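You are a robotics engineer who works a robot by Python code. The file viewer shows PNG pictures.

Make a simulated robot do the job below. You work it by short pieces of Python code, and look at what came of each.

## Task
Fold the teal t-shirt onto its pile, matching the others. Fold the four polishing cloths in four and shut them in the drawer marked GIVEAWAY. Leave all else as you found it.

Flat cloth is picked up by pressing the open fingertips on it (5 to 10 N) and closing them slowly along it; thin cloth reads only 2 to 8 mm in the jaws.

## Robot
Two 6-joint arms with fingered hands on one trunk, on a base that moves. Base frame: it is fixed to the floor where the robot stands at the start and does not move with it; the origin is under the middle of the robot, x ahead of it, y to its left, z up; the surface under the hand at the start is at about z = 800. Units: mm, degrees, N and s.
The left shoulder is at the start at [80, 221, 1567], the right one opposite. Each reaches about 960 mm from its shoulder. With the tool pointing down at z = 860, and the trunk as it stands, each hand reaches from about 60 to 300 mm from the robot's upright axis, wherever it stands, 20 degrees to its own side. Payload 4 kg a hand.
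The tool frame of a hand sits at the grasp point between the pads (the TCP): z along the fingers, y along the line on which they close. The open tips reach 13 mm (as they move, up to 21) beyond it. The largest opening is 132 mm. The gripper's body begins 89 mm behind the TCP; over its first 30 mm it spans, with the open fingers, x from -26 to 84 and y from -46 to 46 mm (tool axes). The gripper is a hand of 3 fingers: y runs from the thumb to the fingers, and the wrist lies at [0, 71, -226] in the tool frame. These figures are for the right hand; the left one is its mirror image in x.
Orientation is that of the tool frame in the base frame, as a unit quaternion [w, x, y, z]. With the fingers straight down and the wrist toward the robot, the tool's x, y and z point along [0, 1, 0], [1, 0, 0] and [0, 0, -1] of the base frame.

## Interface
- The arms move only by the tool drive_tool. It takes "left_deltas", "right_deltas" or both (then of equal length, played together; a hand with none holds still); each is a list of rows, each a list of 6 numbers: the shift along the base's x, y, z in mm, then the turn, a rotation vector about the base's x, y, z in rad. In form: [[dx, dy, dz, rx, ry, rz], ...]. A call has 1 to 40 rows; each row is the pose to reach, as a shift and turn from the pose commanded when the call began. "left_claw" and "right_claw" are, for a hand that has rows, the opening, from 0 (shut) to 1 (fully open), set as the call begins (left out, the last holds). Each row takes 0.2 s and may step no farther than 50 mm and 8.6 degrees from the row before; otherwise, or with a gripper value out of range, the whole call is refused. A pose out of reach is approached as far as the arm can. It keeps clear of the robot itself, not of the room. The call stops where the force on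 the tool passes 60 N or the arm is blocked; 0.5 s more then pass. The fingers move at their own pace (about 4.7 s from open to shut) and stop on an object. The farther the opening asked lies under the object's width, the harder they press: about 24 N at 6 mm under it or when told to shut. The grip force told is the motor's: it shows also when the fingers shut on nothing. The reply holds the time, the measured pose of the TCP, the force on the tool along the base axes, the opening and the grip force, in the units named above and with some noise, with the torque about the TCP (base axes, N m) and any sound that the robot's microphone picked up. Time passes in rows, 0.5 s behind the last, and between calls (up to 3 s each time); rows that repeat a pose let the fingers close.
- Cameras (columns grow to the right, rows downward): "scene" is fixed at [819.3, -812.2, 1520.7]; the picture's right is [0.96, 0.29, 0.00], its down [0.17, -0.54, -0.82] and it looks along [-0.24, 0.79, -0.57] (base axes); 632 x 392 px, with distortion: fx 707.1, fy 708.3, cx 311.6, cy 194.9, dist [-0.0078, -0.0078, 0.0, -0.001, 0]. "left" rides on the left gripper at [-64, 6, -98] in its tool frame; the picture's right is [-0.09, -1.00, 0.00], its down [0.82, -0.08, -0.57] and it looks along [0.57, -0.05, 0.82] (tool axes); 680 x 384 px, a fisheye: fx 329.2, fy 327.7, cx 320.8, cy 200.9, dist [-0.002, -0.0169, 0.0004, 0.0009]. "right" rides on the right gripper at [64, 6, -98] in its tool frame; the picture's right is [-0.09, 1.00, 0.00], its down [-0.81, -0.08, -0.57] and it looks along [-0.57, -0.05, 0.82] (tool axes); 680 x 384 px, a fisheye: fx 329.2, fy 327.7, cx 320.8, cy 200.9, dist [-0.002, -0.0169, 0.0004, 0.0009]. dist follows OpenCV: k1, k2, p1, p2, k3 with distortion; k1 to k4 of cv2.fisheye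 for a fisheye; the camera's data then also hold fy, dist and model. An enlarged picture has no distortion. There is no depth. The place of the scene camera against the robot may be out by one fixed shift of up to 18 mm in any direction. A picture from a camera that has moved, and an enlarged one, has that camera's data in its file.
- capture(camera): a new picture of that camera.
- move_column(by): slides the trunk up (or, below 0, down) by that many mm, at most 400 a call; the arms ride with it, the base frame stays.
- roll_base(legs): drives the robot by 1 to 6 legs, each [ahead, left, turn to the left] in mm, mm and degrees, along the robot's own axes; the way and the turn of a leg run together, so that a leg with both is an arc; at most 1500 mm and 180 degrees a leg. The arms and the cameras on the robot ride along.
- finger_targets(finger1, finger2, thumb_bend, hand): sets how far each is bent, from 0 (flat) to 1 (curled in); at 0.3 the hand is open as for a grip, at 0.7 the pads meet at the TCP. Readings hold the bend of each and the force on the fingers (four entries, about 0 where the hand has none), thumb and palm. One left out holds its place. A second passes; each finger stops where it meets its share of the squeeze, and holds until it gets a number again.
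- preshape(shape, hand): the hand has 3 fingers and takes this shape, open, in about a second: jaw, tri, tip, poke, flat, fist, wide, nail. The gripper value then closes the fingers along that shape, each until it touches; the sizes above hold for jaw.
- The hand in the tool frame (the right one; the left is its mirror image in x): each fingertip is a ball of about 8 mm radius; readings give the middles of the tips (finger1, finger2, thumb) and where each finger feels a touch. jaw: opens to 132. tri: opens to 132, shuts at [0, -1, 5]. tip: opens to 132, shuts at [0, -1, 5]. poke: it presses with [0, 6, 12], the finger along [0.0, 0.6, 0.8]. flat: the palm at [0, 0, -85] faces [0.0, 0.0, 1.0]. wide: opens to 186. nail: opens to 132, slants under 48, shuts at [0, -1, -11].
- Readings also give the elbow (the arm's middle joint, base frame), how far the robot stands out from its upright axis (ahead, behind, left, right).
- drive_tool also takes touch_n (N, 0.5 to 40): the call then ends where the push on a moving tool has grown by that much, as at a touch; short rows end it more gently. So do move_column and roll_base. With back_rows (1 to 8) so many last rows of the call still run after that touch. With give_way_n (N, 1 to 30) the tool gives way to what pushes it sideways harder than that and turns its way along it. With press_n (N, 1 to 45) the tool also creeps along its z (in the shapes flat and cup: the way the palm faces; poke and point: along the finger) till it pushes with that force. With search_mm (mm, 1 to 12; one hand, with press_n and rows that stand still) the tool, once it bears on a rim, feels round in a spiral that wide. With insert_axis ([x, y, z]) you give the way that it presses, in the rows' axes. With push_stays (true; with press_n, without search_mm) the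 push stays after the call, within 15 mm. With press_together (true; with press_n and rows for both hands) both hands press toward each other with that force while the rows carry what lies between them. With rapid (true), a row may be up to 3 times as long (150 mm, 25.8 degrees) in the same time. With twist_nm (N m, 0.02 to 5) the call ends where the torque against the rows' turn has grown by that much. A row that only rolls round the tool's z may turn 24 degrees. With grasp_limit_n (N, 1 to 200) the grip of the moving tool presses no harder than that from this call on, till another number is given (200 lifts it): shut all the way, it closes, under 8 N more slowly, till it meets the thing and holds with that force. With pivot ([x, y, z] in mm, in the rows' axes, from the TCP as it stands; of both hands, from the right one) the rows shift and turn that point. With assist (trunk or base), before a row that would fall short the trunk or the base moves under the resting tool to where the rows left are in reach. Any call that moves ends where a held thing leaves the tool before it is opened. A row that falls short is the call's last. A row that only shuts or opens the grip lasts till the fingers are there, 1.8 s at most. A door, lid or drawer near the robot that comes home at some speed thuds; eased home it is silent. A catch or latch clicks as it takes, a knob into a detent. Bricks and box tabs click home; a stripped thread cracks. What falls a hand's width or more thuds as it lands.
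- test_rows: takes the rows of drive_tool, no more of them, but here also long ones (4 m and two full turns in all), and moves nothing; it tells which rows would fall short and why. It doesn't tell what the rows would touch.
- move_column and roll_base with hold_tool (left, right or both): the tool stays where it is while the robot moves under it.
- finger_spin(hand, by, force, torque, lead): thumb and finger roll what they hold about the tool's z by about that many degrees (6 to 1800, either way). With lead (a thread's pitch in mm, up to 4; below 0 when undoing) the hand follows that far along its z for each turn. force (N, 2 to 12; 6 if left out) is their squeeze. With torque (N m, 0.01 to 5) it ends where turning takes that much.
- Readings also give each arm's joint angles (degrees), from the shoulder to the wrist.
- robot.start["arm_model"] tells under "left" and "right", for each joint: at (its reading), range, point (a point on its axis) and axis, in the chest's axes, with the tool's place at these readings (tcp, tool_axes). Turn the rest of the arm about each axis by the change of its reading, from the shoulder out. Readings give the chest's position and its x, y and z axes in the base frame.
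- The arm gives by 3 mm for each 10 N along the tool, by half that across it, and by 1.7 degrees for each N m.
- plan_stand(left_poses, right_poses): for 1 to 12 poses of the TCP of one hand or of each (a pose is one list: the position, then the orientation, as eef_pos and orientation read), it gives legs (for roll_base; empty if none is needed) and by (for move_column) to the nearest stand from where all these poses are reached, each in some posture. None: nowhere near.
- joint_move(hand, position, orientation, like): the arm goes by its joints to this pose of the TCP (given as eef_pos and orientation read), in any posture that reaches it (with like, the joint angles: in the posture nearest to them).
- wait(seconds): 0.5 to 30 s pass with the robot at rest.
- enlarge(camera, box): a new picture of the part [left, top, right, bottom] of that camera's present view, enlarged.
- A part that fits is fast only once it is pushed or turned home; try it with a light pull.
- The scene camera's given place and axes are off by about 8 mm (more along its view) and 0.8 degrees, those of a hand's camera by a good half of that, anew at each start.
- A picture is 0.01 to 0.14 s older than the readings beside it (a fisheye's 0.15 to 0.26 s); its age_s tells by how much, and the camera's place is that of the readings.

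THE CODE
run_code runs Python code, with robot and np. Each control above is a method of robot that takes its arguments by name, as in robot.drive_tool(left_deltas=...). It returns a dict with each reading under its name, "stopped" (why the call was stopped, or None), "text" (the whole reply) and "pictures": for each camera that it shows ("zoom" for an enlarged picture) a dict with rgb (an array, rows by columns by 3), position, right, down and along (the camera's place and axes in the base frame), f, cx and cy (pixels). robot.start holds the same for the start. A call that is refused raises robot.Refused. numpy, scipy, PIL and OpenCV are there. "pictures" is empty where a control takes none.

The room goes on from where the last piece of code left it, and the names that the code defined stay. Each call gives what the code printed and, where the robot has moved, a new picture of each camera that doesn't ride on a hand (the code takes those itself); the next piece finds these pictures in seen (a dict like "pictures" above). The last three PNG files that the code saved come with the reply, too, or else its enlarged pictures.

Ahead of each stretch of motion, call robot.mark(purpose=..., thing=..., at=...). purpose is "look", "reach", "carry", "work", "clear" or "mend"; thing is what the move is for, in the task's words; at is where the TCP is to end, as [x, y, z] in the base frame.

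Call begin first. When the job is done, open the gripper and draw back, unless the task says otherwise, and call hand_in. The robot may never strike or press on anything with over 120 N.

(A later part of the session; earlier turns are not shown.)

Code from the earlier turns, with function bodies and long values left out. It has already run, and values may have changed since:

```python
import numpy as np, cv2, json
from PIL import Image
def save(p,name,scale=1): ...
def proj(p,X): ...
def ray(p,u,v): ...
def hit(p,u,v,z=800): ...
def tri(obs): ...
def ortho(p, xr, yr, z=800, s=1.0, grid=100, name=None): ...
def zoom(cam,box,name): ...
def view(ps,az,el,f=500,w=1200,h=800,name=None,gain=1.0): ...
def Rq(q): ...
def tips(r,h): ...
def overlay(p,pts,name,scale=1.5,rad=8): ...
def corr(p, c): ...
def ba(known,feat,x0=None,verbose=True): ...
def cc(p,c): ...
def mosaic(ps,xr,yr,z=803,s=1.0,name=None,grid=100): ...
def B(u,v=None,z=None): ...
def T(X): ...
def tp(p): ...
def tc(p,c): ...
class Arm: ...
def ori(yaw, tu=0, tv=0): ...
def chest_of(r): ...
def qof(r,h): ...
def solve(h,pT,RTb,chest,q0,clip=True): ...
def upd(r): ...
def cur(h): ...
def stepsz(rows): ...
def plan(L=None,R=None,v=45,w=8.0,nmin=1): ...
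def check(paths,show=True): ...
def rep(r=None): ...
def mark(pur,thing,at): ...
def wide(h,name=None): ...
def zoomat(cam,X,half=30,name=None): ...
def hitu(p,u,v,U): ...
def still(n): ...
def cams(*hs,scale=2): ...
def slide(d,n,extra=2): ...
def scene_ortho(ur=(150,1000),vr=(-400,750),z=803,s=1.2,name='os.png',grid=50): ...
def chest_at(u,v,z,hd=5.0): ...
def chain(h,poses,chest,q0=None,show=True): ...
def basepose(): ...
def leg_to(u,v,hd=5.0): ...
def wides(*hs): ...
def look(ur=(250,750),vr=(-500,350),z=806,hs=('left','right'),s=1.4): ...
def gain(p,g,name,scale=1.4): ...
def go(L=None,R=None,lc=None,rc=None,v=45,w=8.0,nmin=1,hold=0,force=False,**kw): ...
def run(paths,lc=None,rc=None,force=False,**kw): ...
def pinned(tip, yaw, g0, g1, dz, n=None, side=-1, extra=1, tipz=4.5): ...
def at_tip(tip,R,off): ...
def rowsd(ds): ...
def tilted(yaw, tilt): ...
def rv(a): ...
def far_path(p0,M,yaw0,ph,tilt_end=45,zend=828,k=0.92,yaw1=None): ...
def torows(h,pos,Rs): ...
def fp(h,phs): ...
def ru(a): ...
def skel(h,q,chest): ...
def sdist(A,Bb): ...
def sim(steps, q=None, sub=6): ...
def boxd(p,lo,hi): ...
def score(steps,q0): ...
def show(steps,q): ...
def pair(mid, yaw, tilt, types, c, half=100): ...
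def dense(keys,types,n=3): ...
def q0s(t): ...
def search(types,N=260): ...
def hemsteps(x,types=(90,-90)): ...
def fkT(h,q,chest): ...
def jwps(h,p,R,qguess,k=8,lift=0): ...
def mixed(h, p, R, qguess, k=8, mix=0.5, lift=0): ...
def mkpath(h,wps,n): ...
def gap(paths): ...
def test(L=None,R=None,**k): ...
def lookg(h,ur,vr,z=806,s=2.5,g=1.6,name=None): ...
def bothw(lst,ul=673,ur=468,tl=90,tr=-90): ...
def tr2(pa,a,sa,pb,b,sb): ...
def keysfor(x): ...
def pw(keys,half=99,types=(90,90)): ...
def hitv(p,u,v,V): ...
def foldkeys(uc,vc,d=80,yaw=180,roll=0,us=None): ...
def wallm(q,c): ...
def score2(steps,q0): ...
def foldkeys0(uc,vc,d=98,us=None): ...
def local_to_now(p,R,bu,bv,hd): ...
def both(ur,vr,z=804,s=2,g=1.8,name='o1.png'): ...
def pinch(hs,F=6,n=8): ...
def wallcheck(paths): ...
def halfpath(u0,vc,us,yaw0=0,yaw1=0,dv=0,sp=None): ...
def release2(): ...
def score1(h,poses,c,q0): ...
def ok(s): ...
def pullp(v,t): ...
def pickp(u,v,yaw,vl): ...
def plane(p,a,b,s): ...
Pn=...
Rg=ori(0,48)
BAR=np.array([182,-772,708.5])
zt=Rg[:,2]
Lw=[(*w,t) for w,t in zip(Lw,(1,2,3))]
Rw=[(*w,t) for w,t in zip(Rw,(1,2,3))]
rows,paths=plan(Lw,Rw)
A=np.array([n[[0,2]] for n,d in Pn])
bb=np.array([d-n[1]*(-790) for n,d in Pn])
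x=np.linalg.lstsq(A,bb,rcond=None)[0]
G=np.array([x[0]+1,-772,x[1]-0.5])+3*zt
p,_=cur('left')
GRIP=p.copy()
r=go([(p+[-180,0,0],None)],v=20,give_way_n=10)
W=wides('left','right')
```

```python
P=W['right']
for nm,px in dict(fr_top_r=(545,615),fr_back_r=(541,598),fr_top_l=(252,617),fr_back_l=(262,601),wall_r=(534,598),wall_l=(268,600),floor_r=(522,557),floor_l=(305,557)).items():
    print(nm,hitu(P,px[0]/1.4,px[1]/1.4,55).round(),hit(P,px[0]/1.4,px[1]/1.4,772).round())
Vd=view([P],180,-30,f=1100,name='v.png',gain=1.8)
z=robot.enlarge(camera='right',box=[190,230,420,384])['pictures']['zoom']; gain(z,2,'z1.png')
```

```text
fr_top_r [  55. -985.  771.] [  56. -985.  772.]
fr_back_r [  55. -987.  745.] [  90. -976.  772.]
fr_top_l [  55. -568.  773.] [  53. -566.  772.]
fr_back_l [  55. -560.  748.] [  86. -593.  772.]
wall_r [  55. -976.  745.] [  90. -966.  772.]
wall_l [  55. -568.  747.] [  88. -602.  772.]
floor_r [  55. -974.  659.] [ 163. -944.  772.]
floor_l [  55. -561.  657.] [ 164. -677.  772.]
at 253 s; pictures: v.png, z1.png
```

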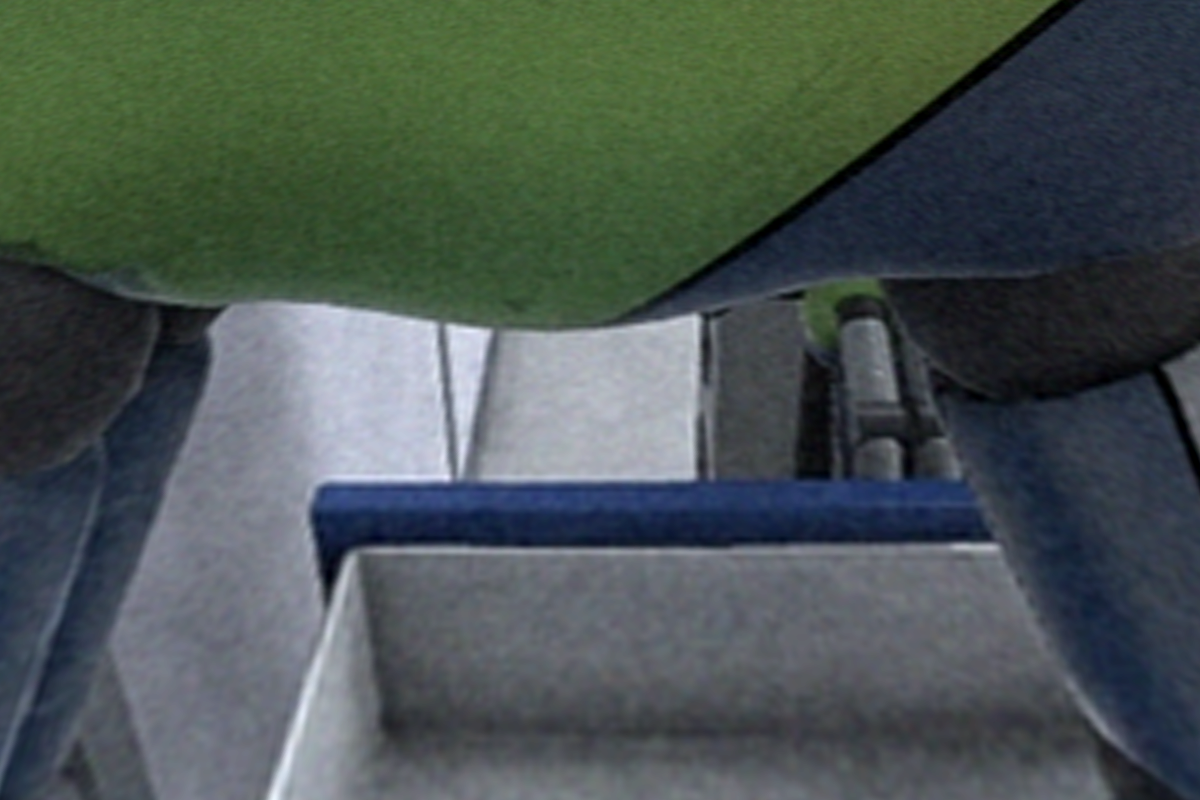

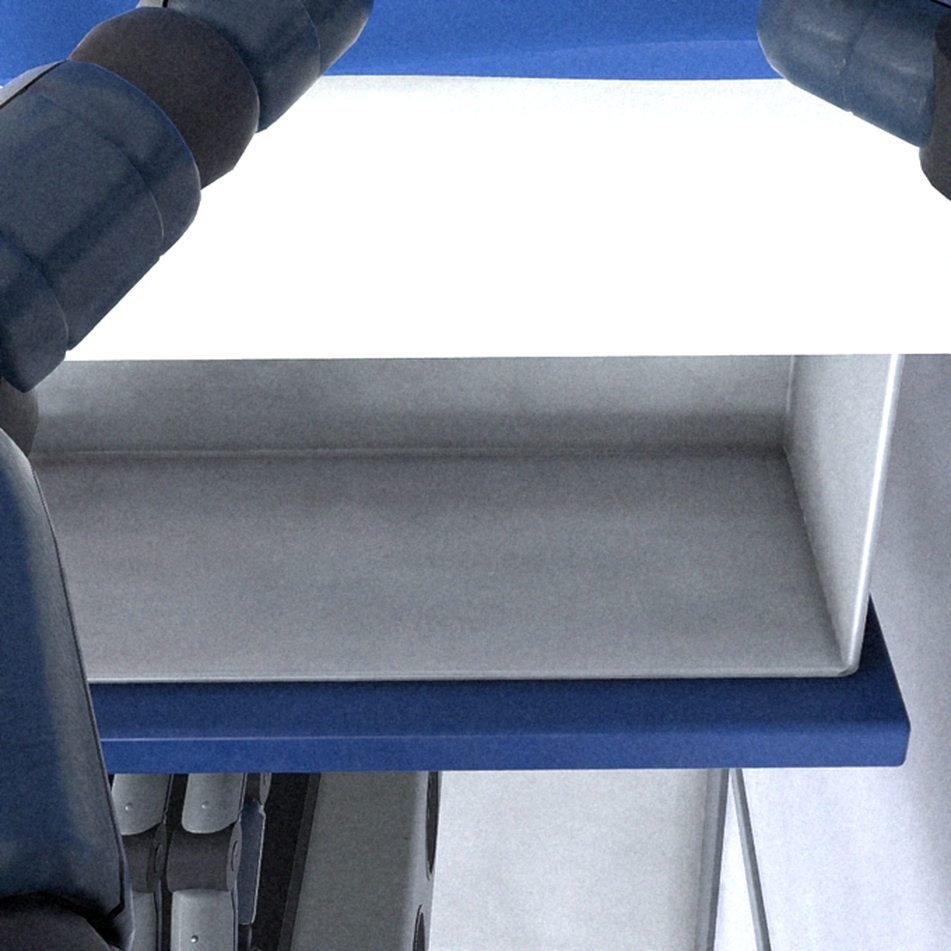

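```python
p,_=cur('left'); tgt=np.array([GRIP[0]-285,p[1],p[2]])
test([(tgt,None)],v=20)
mark('work','GIVEAWAY drawer',tgt)
r=go([(tgt,None)],v=20,touch_n=12); print(r['left_fingertips'],r['left_finger forces'])
W=wides('left','right'); gain(W['right'],1.6,'wr.png')
```

```text
left n 7 max err 0 min margin 3 q min [-104.    2.   50.  -10.  -56.   92.] max [-86.   3.  52. -10. -53. 110.] end [-104.    3.   50.  -10.  -56.  110.]
gap 167
every row is in reach
t 257.3 stopped None base [-167.6, -705.4, 4.9] chest [-163.3, -706.7, 1515.6]
  left [-102.7 -770.2  706.3] y ['0.67', '0.00', '0.75'] z ['0.75', '-0.00', '-0.67'] F [4.2, 0.6, 1.6] gap 8.2 grip 24.1 q [-105.    3.   50.  -10.  -56.  111.]
  right [ 322.6 -889.7  871. ] y ['0.09', '-1.00', '0.02'] z ['0.20', '-0.00', '-0.98'] F [-0.2, -0.3, 0.3] gap 41.2 grip 0.0 q [  6.   8.  79.  40. -86.  72.]
[[-12.2, 10.5, 5.6], [12.0, 10.2, 4.7], [-0.3, -11.7, 2.9]] [11.0, 10.5, 0.0, 0.0, 23.7, 0.0]
at 257 s; pictures: scene, wr.png
```

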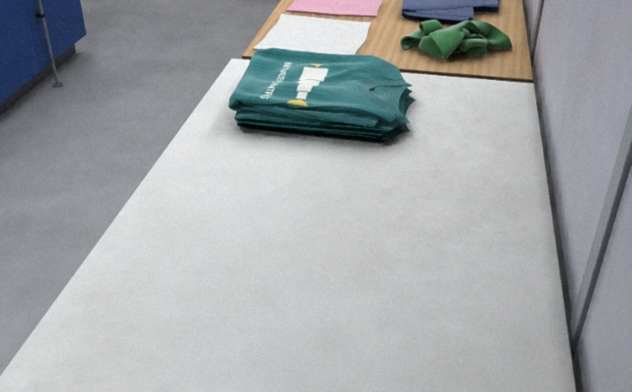

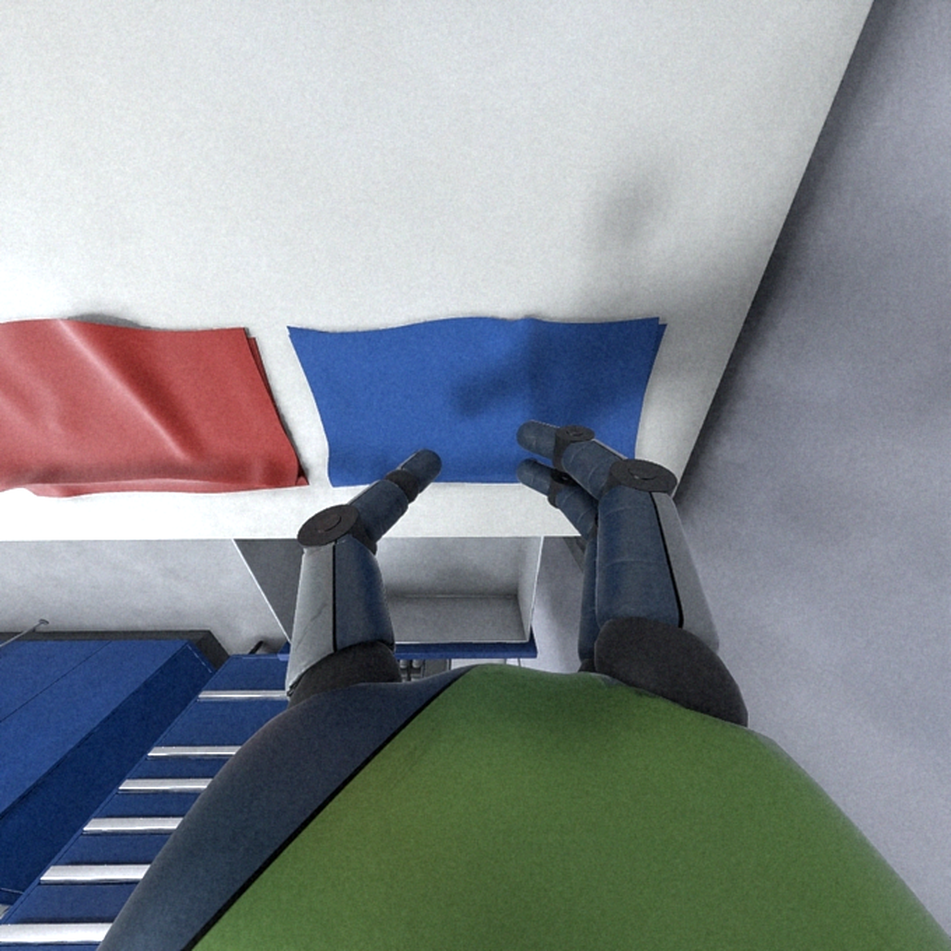

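```python
p,_=cur('left')
Lw=[(p+[0,0,0.5],ori(0,47),1.6),(p+[-12,0,13],ori(0,40),3.3),(p+[-15,3,48],ori(3,31),5),([-90,-750,825],ori(15,28),7.5),([90,-680,885],ori(50,24),12.5),([322,-607,872],ori(85,12),18.5)]
test(Lw)
mark('clear','GIVEAWAY drawer',[-90,-750,825])
rows,paths=plan(Lw); print(len(rows['left']))
```

```text
left n 21 max err 0 min margin 3 q min [-104.  -23.   51.   -9.  -79.   78.] max [ -9.   9. 111.  40. -56. 109.] end [ -9.   9.  78.  40. -76.  83.]
gap 100
every row is in reach
21
at 257 s; pictures: scene
```

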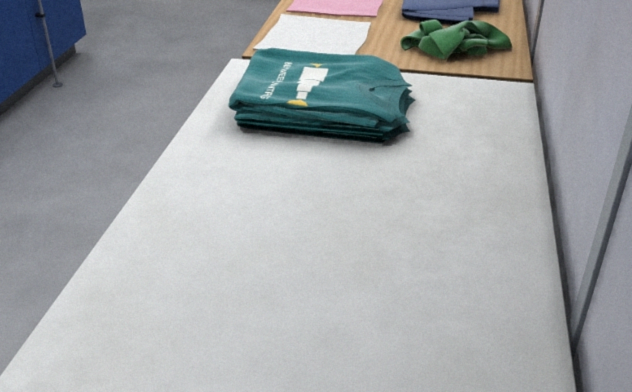

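```python
go(Lw[:3]+[([-70,-742,835],ori(18,28),8)],lc=0.19,nmin=9)
WI=wides('left')['left']; gain(WI,1.6,'wl.png')
mark('reach','red polishing cloth',[336,-607,818])
go([([100,-680,885],ori(50,24)),([322,-607,872],ori(85,12))],lc=0.33)
W=wides('left','right')
a=ortho(W['left'],(200,480),(-780,-440),z=806,s=2,grid=50); b=ortho(W['right'],(200,480),(-1060,-720),z=806,s=2,grid=50)
Image.fromarray(np.clip(np.hstack([a,b])*1.6,0,255).astype(np.uint8)).save('o1.png'); gain(W['left'],1.6,'wl2.png')
```

```text
t 259.7 stopped None base [-167.6, -705.4, 4.9] chest [-163.7, -706.2, 1515.6]
  left [ -71.4 -743.   836.8] y ['0.84', '0.31', '0.44'] z ['0.47', '-0.00', '-0.88'] F [-0.6, -0.4, 1.1] gap 25.1 grip 0.1 q [-84. -18. 101.  12. -73.  96.]
  right [ 322.4 -889.4  871.2] y ['0.09', '-1.00', '0.02'] z ['0.20', '-0.00', '-0.98'] F [-0.1, 0.0, 0.2] gap 41.2 grip 0.1 q [  6.   8.  79.  40. -86.  72.]
t 262.6 stopped None base [-167.6, -705.4, 4.9] chest [-162.5, -705.9, 1515.6]
  left [ 321.9 -606.4  871.5] y ['0.08', '1.00', '0.02'] z ['0.21', '0.00', '-0.98'] F [-0.2, -0.1, 1.2] gap 42.8 grip 0.0 q [ -9.   8.  79.  39. -76.  84.]
  right [ 322.2 -889.3  871.3] y ['0.09', '-1.00', '0.02'] z ['0.20', '-0.00', '-0.98'] F [-0.2, -0.1, -0.1] gap 41.2 grip 0.1 q [  6.   8.  79.  40. -86.  72.]
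at 263 s; pictures: scene, wl.png, o1.png, wl2.png
```

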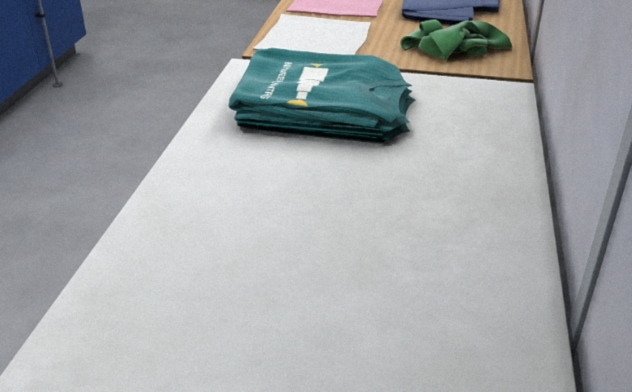

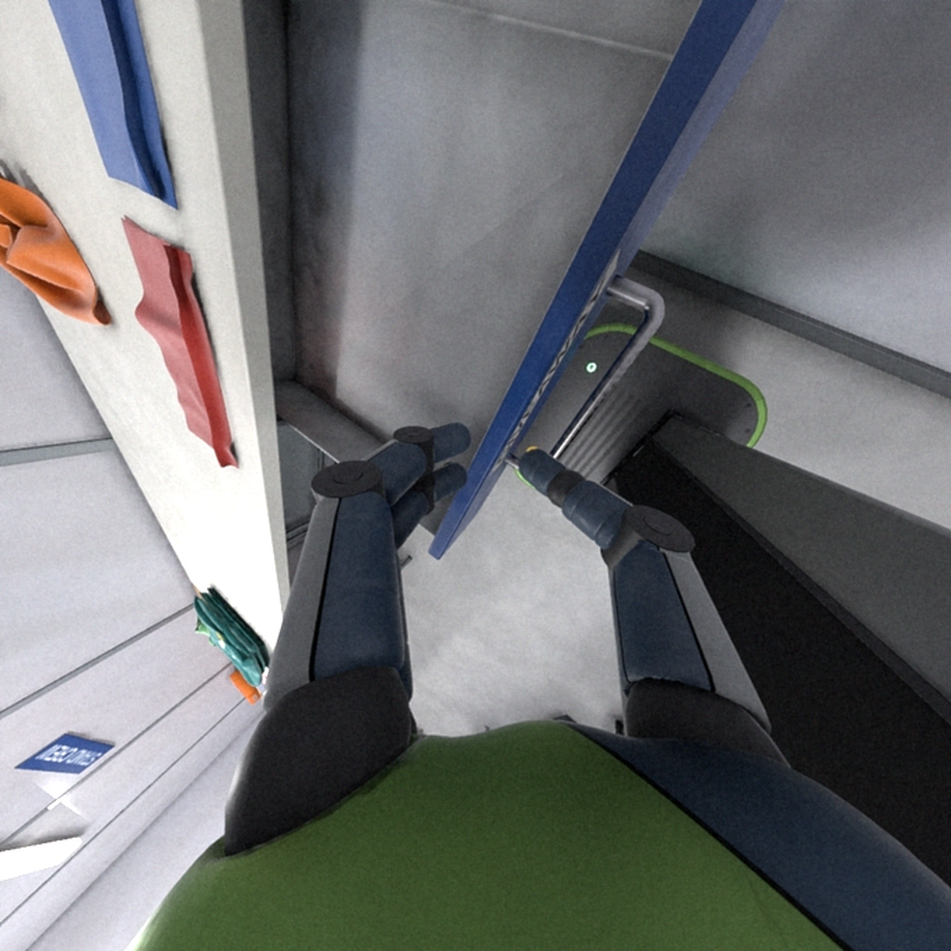

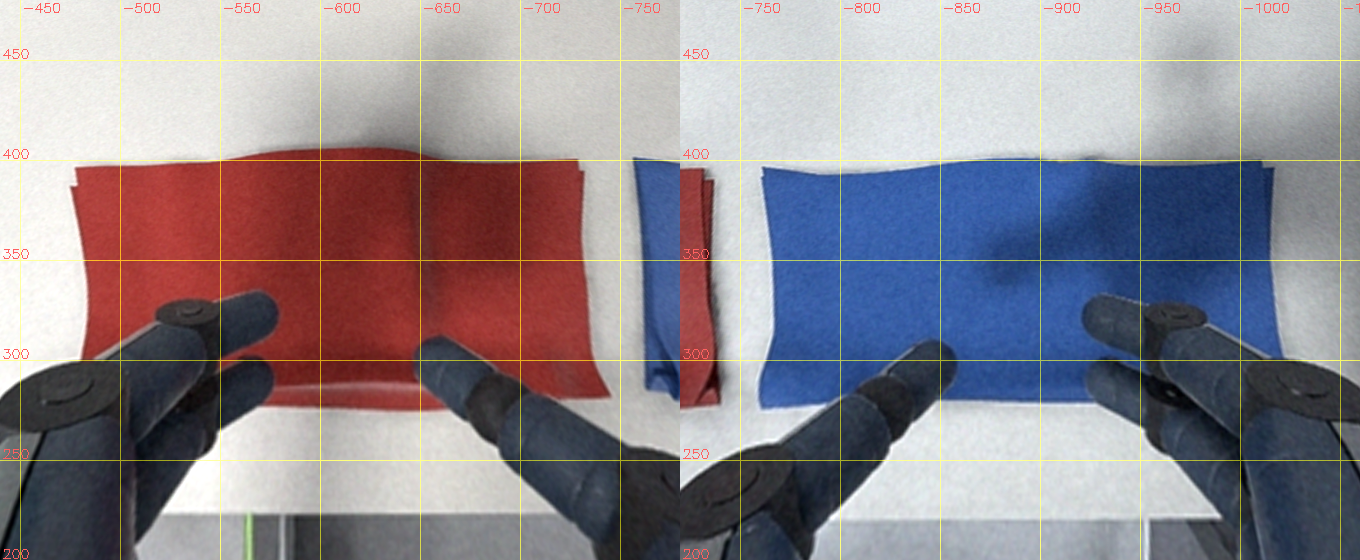

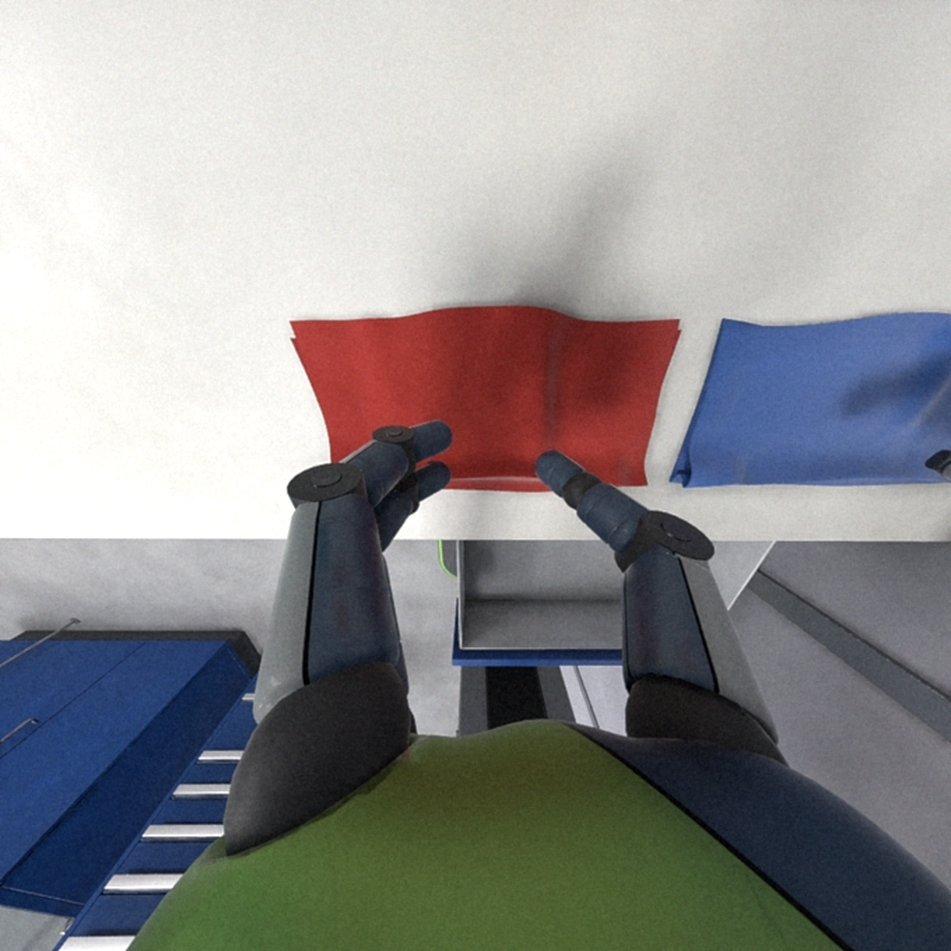

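```python
WP=W
PL=np.array([337,-607,818.]); PR=np.array([339,-894,818.])
mark('reach','red and blue polishing cloths',PL)
go([(PL+[-2,0,22],ori(89,3)),(PL,ori(90,0))],[(PR+[-2,0,22],ori(-89,3)),(PR,ori(-90,0))],v=22,lc=0.35,rc=0.35)
mark('work','red and blue polishing cloths',PL-[0,0,1])
pinch(['left','right'])
W=wides('left','right')
a=ortho(W['left'],(200,480),(-780,-440),z=806,s=2,grid=50); b=ortho(W['right'],(200,480),(-1060,-720),z=806,s=2,grid=50)
Image.fromarray(np.clip(np.hstack([a,b])*1.6,0,255).astype(np.uint8)).save('o1.png')
z=robot.enlarge(camera='left',box=[250,0,490,240])['pictures']['zoom']; gain(z,2.2,'z1.png')
z=robot.enlarge(camera='right',box=[190,0,430,240])['pictures']['zoom']; gain(z,2.2,'z2.png')
```

```text
t 264.6 stopped None base [-167.6, -705.4, 4.9] chest [-161.6, -705.9, 1515.6]
  left [ 337.4 -607.4  818.1] y ['-0.00', '1.00', '-0.00'] z ['0.00', '-0.00', '-1.00'] F [0.2, 0.1, 0.2] gap 45.1 grip 0.0 q [ -8.  21.  53.  42. -72.  85.]
  right [ 339.6 -894.5  817.6] y ['-0.00', '-1.00', '0.00'] z ['0.00', '-0.00', '-1.00'] F [-0.1, -0.4, 0.4] gap 45.8 grip 0.1 q [  6.  21.  52.  40. -81.  74.]
press [6.1, 4.6] [np.float64(815.7), np.float64(815.7)]
t 270.4 stopped None base [-167.6, -705.4, 4.9] chest [-163.2, -705.9, 1515.7]
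  left [ 338.2 -608.   815.5] y ['0.00', '1.00', '-0.00'] z ['0.01', '-0.00', '-1.00'] F [0.7, 0.1, 6.1] gap 0.0 grip 23.7 q [ -8.  21.  52.  42. -72.  84.]
  right [ 341.3 -894.8  816. ] y ['-0.00', '-1.00', '0.00'] z ['0.01', '-0.00', '-1.00'] F [-0.1, -0.9, 6.2] gap 0.0 grip 23.6 q [  6.  22.  51.  40. -80.  74.]
left [[-12.1, 2.4, 3.8], [11.9, 3.3, 3.8], [-1.1, -10.1, 3.4]]
right [[12.1, 2.6, 5.5], [-12.3, 4.2, 5.0], [0.2, -9.9, 3.6]]
at 270 s; pictures: scene, o1.png, z1.png, z2.png
```

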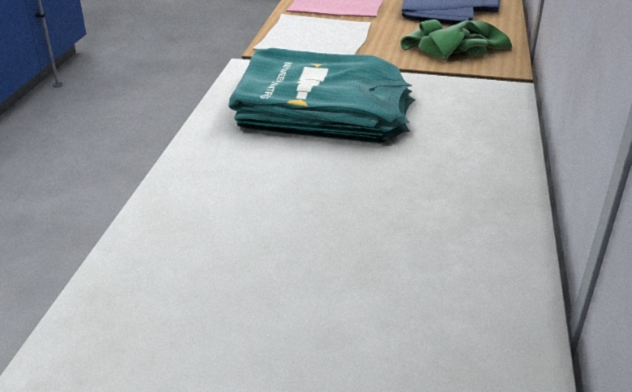

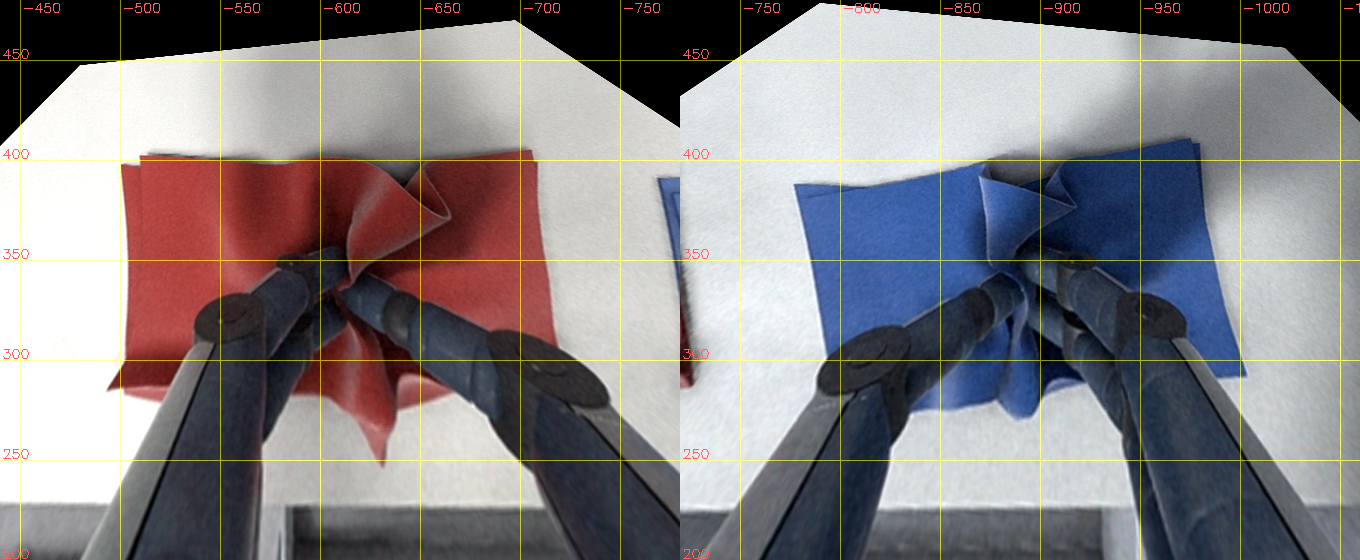

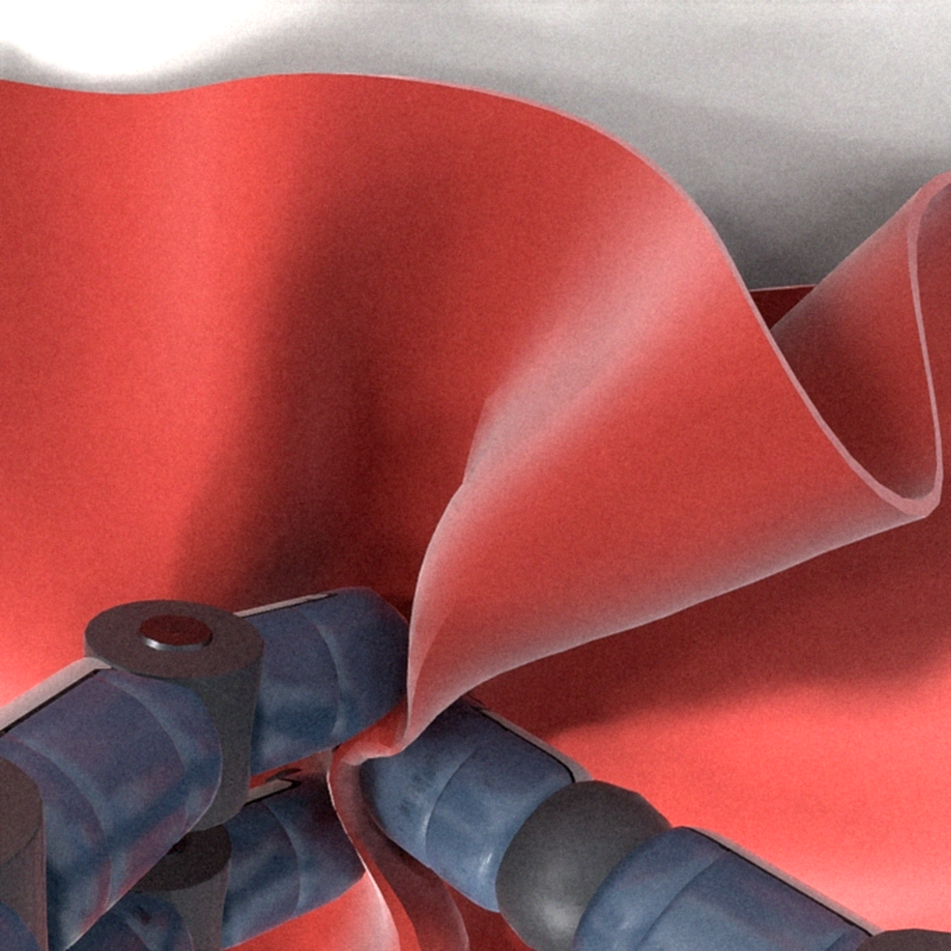

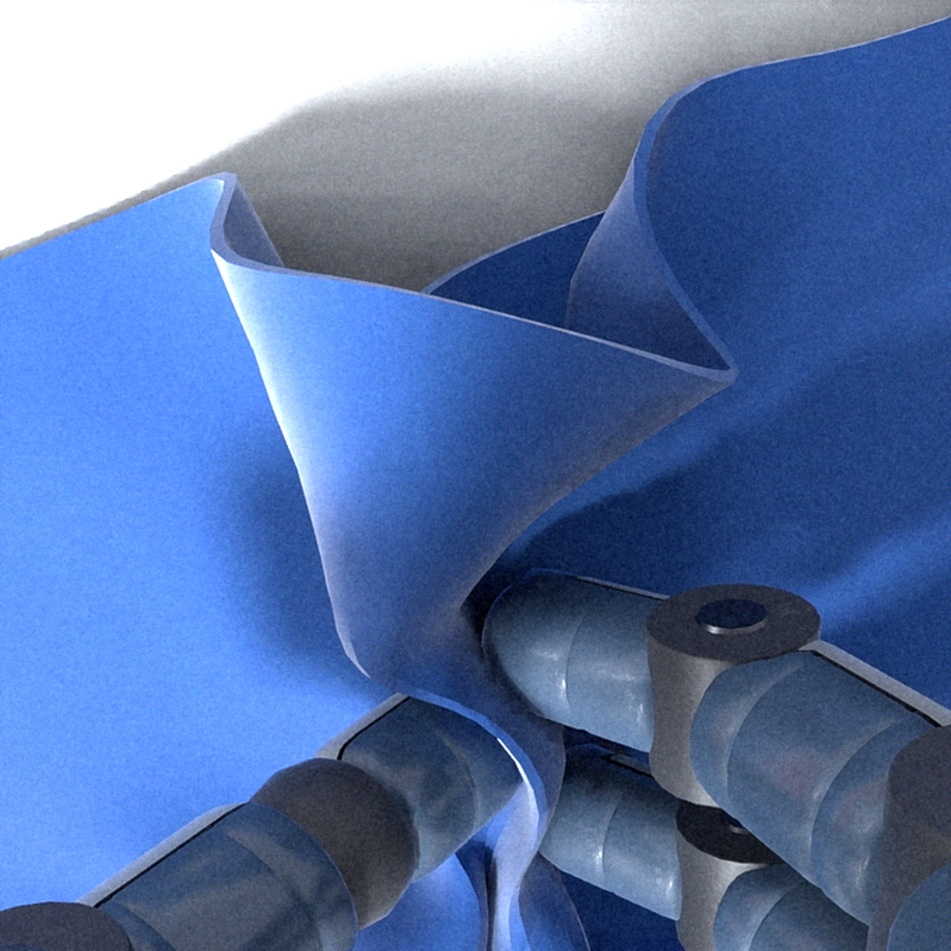

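```python
pl,_=cur('left'); pr,_=cur('right')
mark('work','red and blue polishing cloths',pl+[-15,0,70])
go([(pl+[-12,0,65],ori(90,10))],[(pr+[-12,0,65],ori(-90,10))],v=18)
W=wides('left','right'); gain(W['left'],1.6,'wl.png'); gain(W['right'],1.6,'wr.png')
```

```text
t 272.8 stopped None base [-167.6, -705.4, 4.9] chest [-162.3, -706.0, 1515.6]
  left [ 325.1 -607.1  877.8] y ['0.00', '1.00', '0.00'] z ['0.17', '0.00', '-0.99'] F [0.2, -0.1, 0.1] gap 0.0 grip 24.4 q [ -9.   9.  79.  39. -75.  90.]
  right [ 326.9 -894.4  878.5] y ['0.00', '-1.00', '-0.00'] z ['0.17', '0.00', '-0.99'] F [0.2, -0.2, 0.0] gap 0.0 grip 23.9 q [  7.   9.  79.  41. -86.  77.]
at 273 s; pictures: scene, wl.png, wr.png
```

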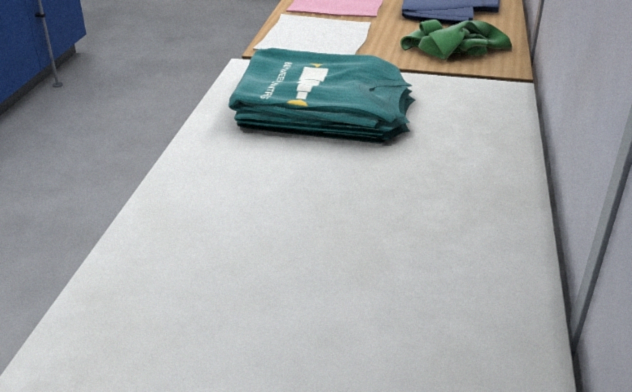

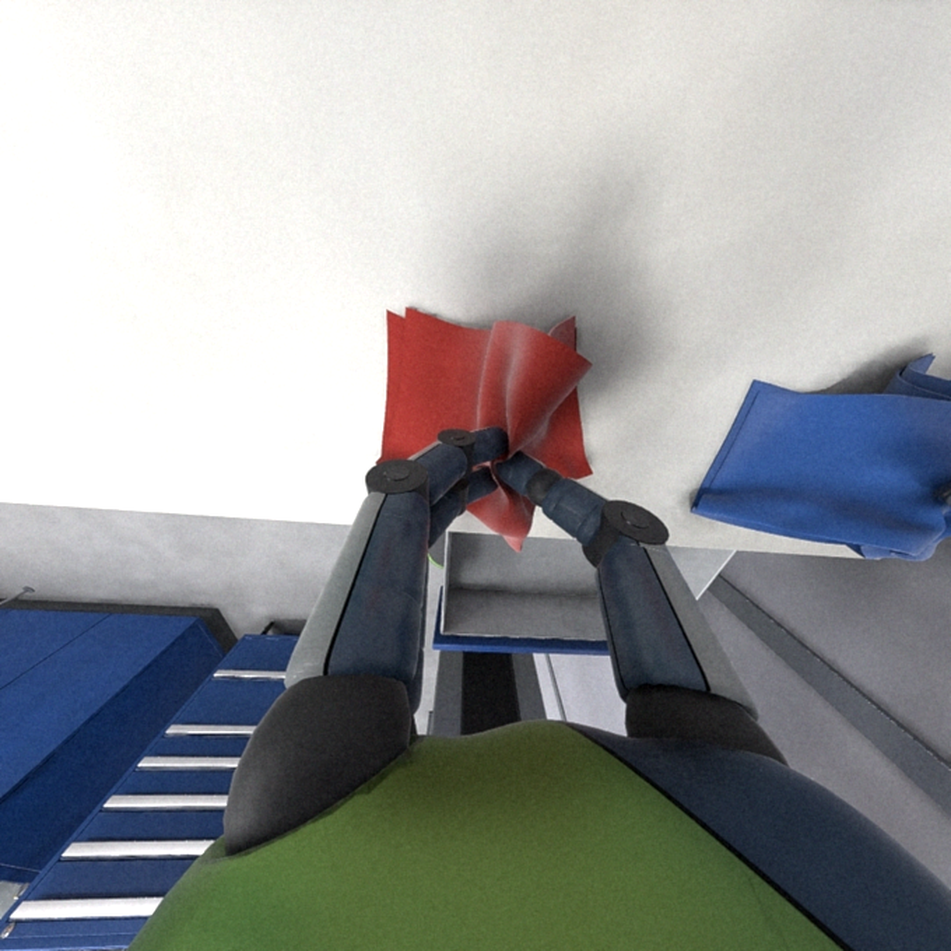

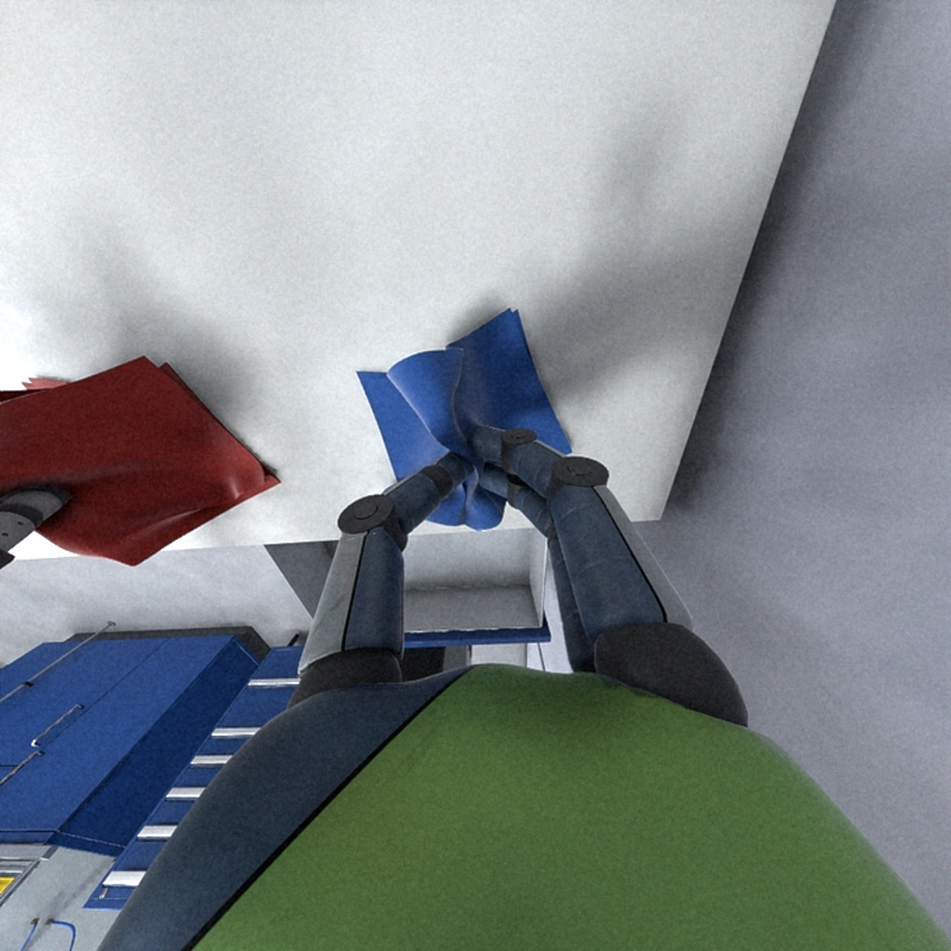

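```python
Lw=[([305,-612,925],ori(88,18)),([280,-622,945],ori(82,24))]
Rw=[([305,-892,925],ori(-88,18)),([280,-888,945],ori(-82,24))]
test(Lw,Rw,v=22)
go(Lw,Rw,v=22)
W=wides('left','right'); gain(W['left'],1.6,'wl.png'); gain(W['right'],1.6,'wr.png')
```

```text
left n 6 max err 0 min margin 39 q min [-13.  -4.  81.  36. -76.  85.] max [ -9.   8. 103.  39. -75.  90.] end [-13.  -4. 103.  36. -75.  85.]
right n 6 max err 0 min margin 26 q min [  7.  -5.  81.  41. -89.  68.] max [  8.   8. 104.  42. -86.  77.] end [  8.  -5. 104.  41. -89.  68.]
gap 176
every row is in reach
t 274.4 stopped None base [-167.6, -705.4, 4.9] chest [-163.8, -706.0, 1515.6]
  left [ 279.5 -622.   945.5] y ['0.13', '0.99', '0.06'] z ['0.40', '-0.00', '-0.91'] F [0.3, 0.3, 0.8] gap 0.0 grip 23.8 q [-14.  -4. 104.  36. -76.  85.]
  right [ 280.2 -887.6  945.7] y ['0.13', '-0.99', '0.05'] z ['0.41', '0.01', '-0.91'] F [-0.4, -0.2, 0.1] gap 0.0 grip 23.6 q [  8.  -5. 104.  42. -89.  68.]
at 275 s; pictures: scene, wl.png, wr.png
```

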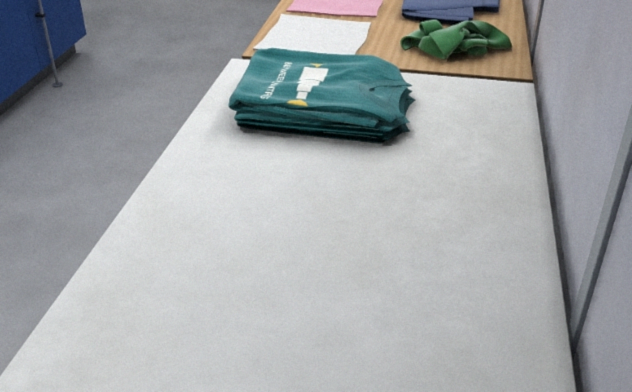

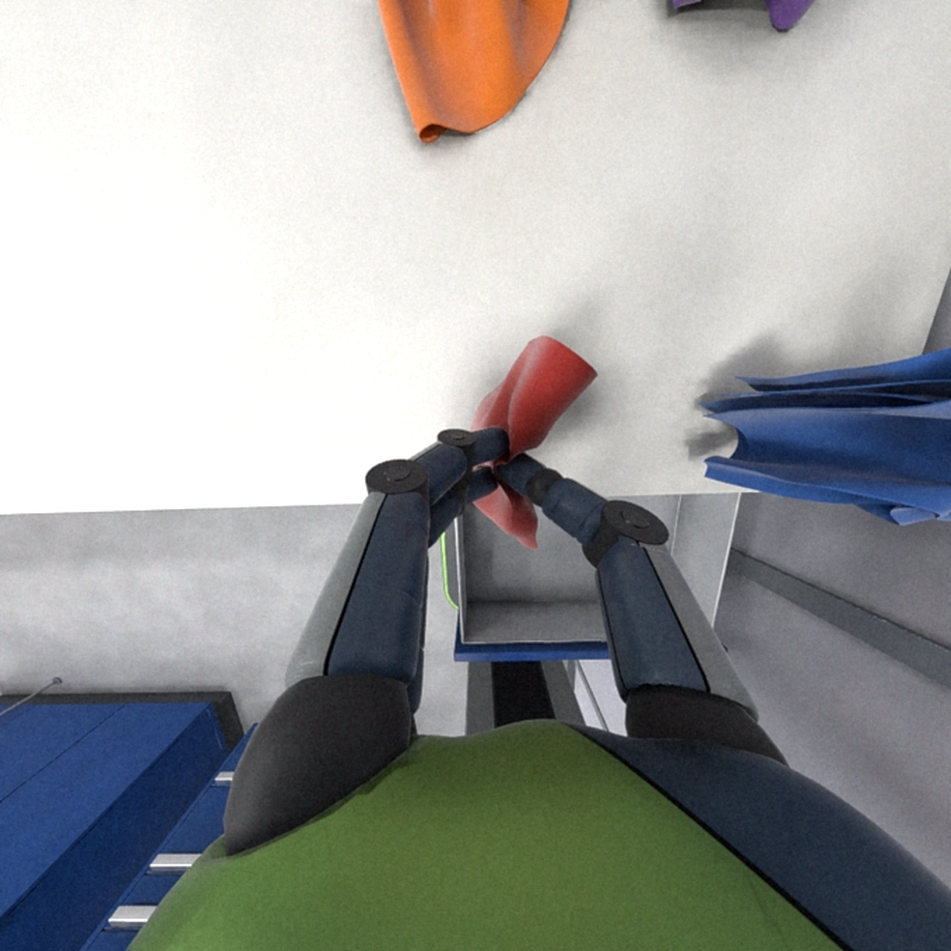

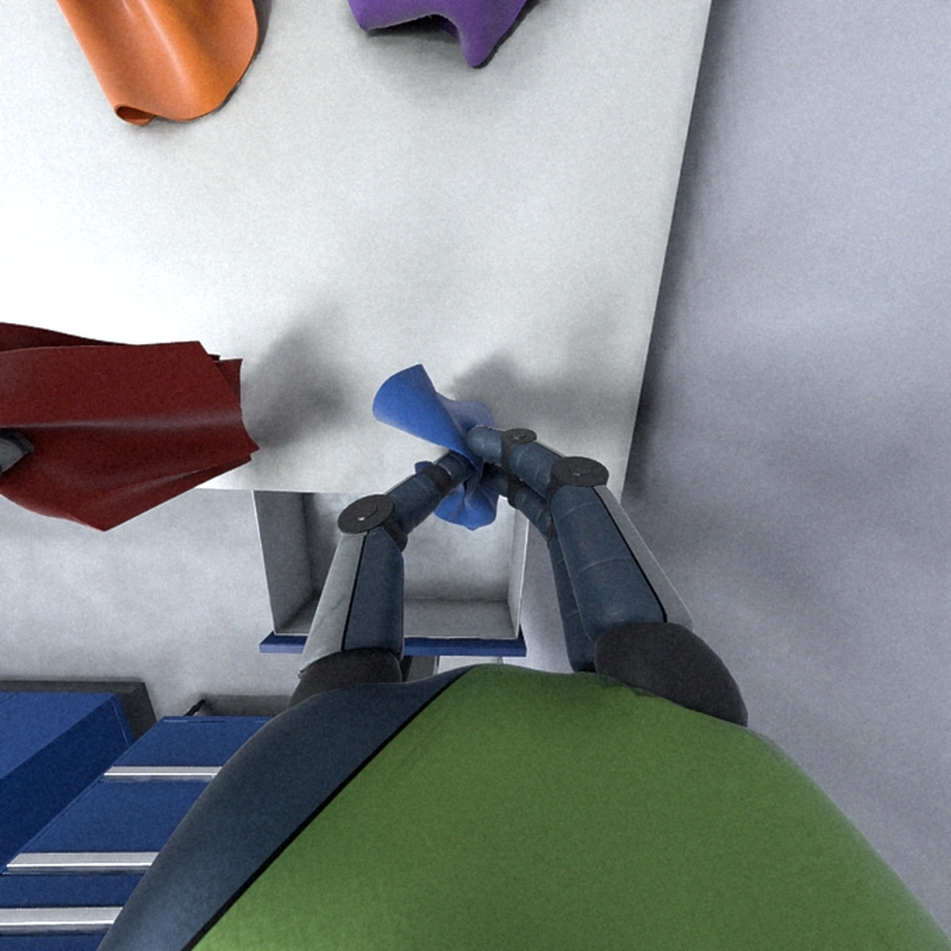

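```python
F={h:tc(robot.capture(camera=h)['pictures'][h],h) for h in('left','right')}
def look_at(ps,X,f=900,name=None,g=1.8,w=900,h=800):
    d=np.array(X)-ps[0]['position']; return view(ps,np.degrees(np.arctan2(d[1],d[0])),np.degrees(np.arctan2(d[2],np.hypot(d[0],d[1]))),f=f,w=w,h=h,name=name,gain=g)
a=look_at([F['left'],W['left']],[290,-888,880],1200,'z1.png'); b=look_at([F['right'],W['right']],[290,-622,880],1200,'z2.png',2.5)
z=robot.enlarge(camera='left',box=[520,60,680,260])['pictures']['zoom']; gain(z,2.2,'z3.png')
```

```text
at 279 s; pictures: z1.png, z2.png, z3.png
```

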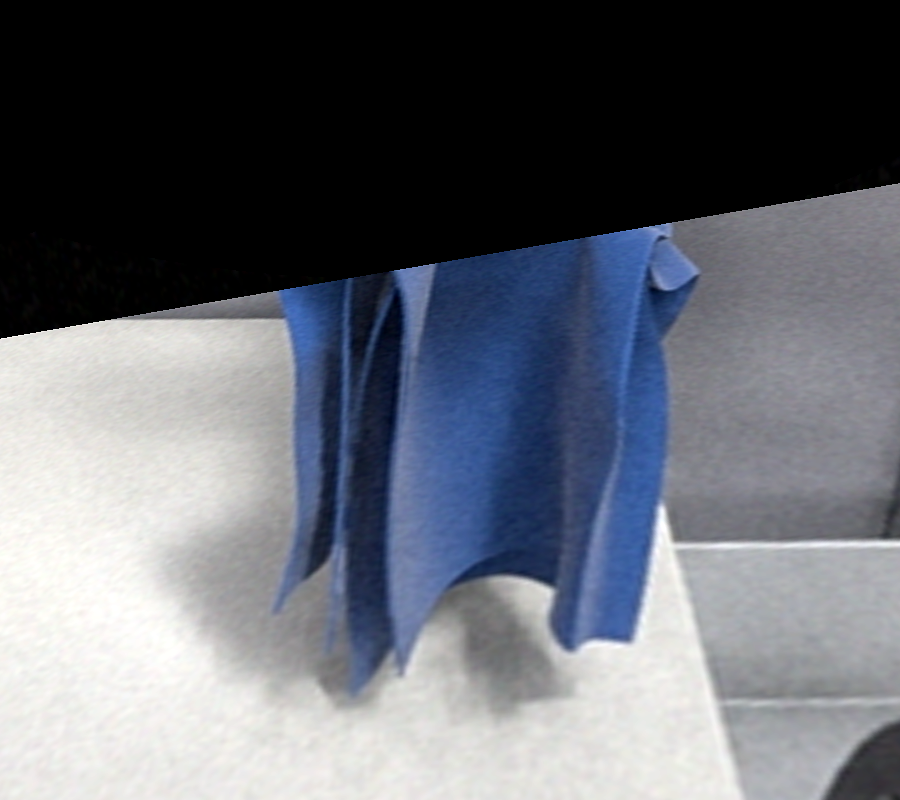

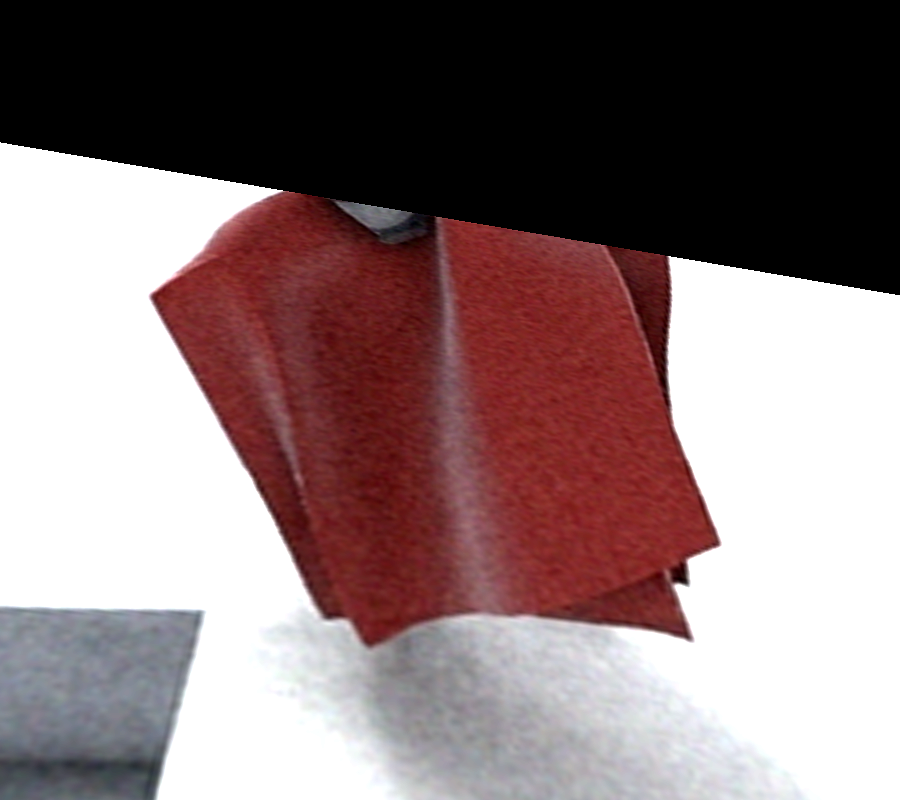

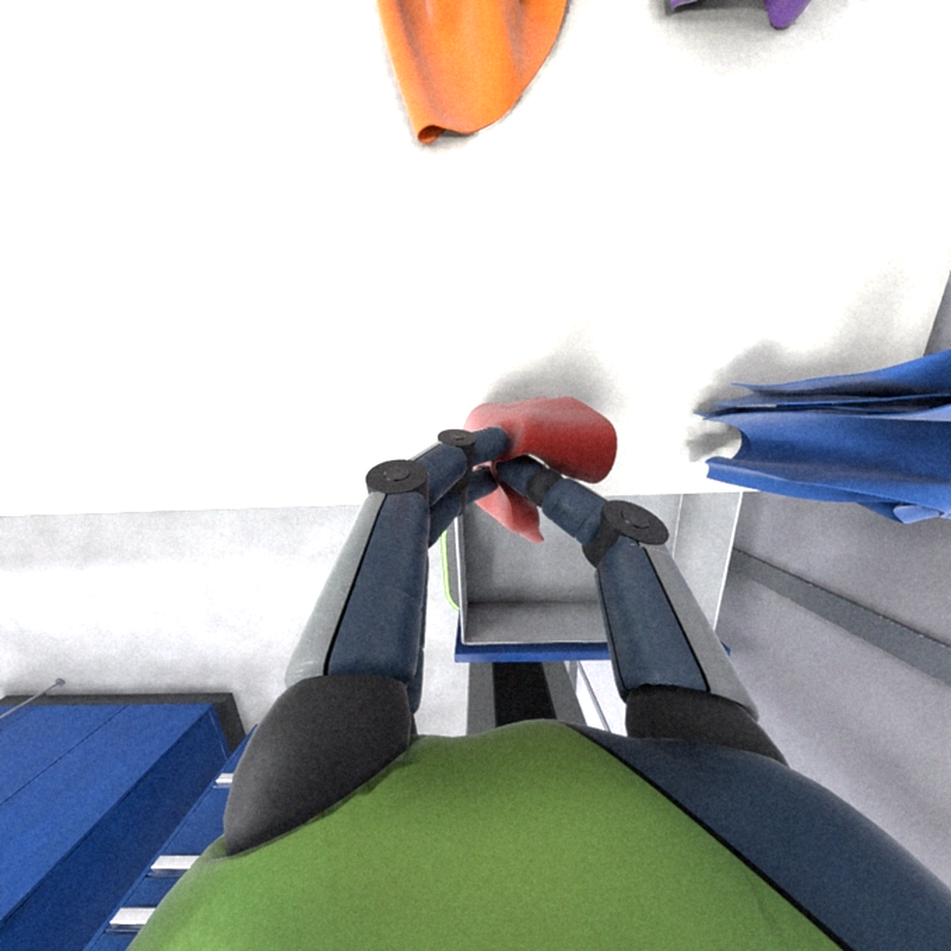

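```python
W=wides('left','right'); F={h:tc(robot.capture(camera=h)['pictures'][h],h) for h in('left','right')}
b=look_at([F['right'],W['right']],[290,-622,880],1200,'z2.png',2.5); gain(F['left'],1.6,'fl.png',1.8); gain(F['right'],1.6,'fr.png',1.8)
print('floor', [hit(W['right'],x/1.4,y/1.4,670).round() for x,y in[(510,601),(312,603)]], [hitu(W['right'],x/1.4,y/1.4,-48).round() for x,y in[(510,601),(312,603),(517,637),(277,633)]])
tr2(W['left'],(470,602),1.4,W['right'],(316,601),1.4); tr2(W['left'],(465,642),1.4,W['right'],(277,633),1.4);tr2(W['left'],(455,660),1.4,W['right'],(260,652),1.4)
```

```text
floor [array([ -39., -974.,  670.]), array([ -57., -575.,  670.])] [array([ -48., -977.,  659.]), array([ -48., -582.,  680.]), array([ -48., -975.,  742.]), array([ -48., -571.,  746.])]
[ -45.4 -584.2  667.4] [6.4 6.4]
[ -38.7 -579.3  753.7] [0.9 0.9]
[ -58.5 -563.1  767.8] [1.9 1.9]
at 279 s; pictures: z2.png, fl.png, fr.png
```

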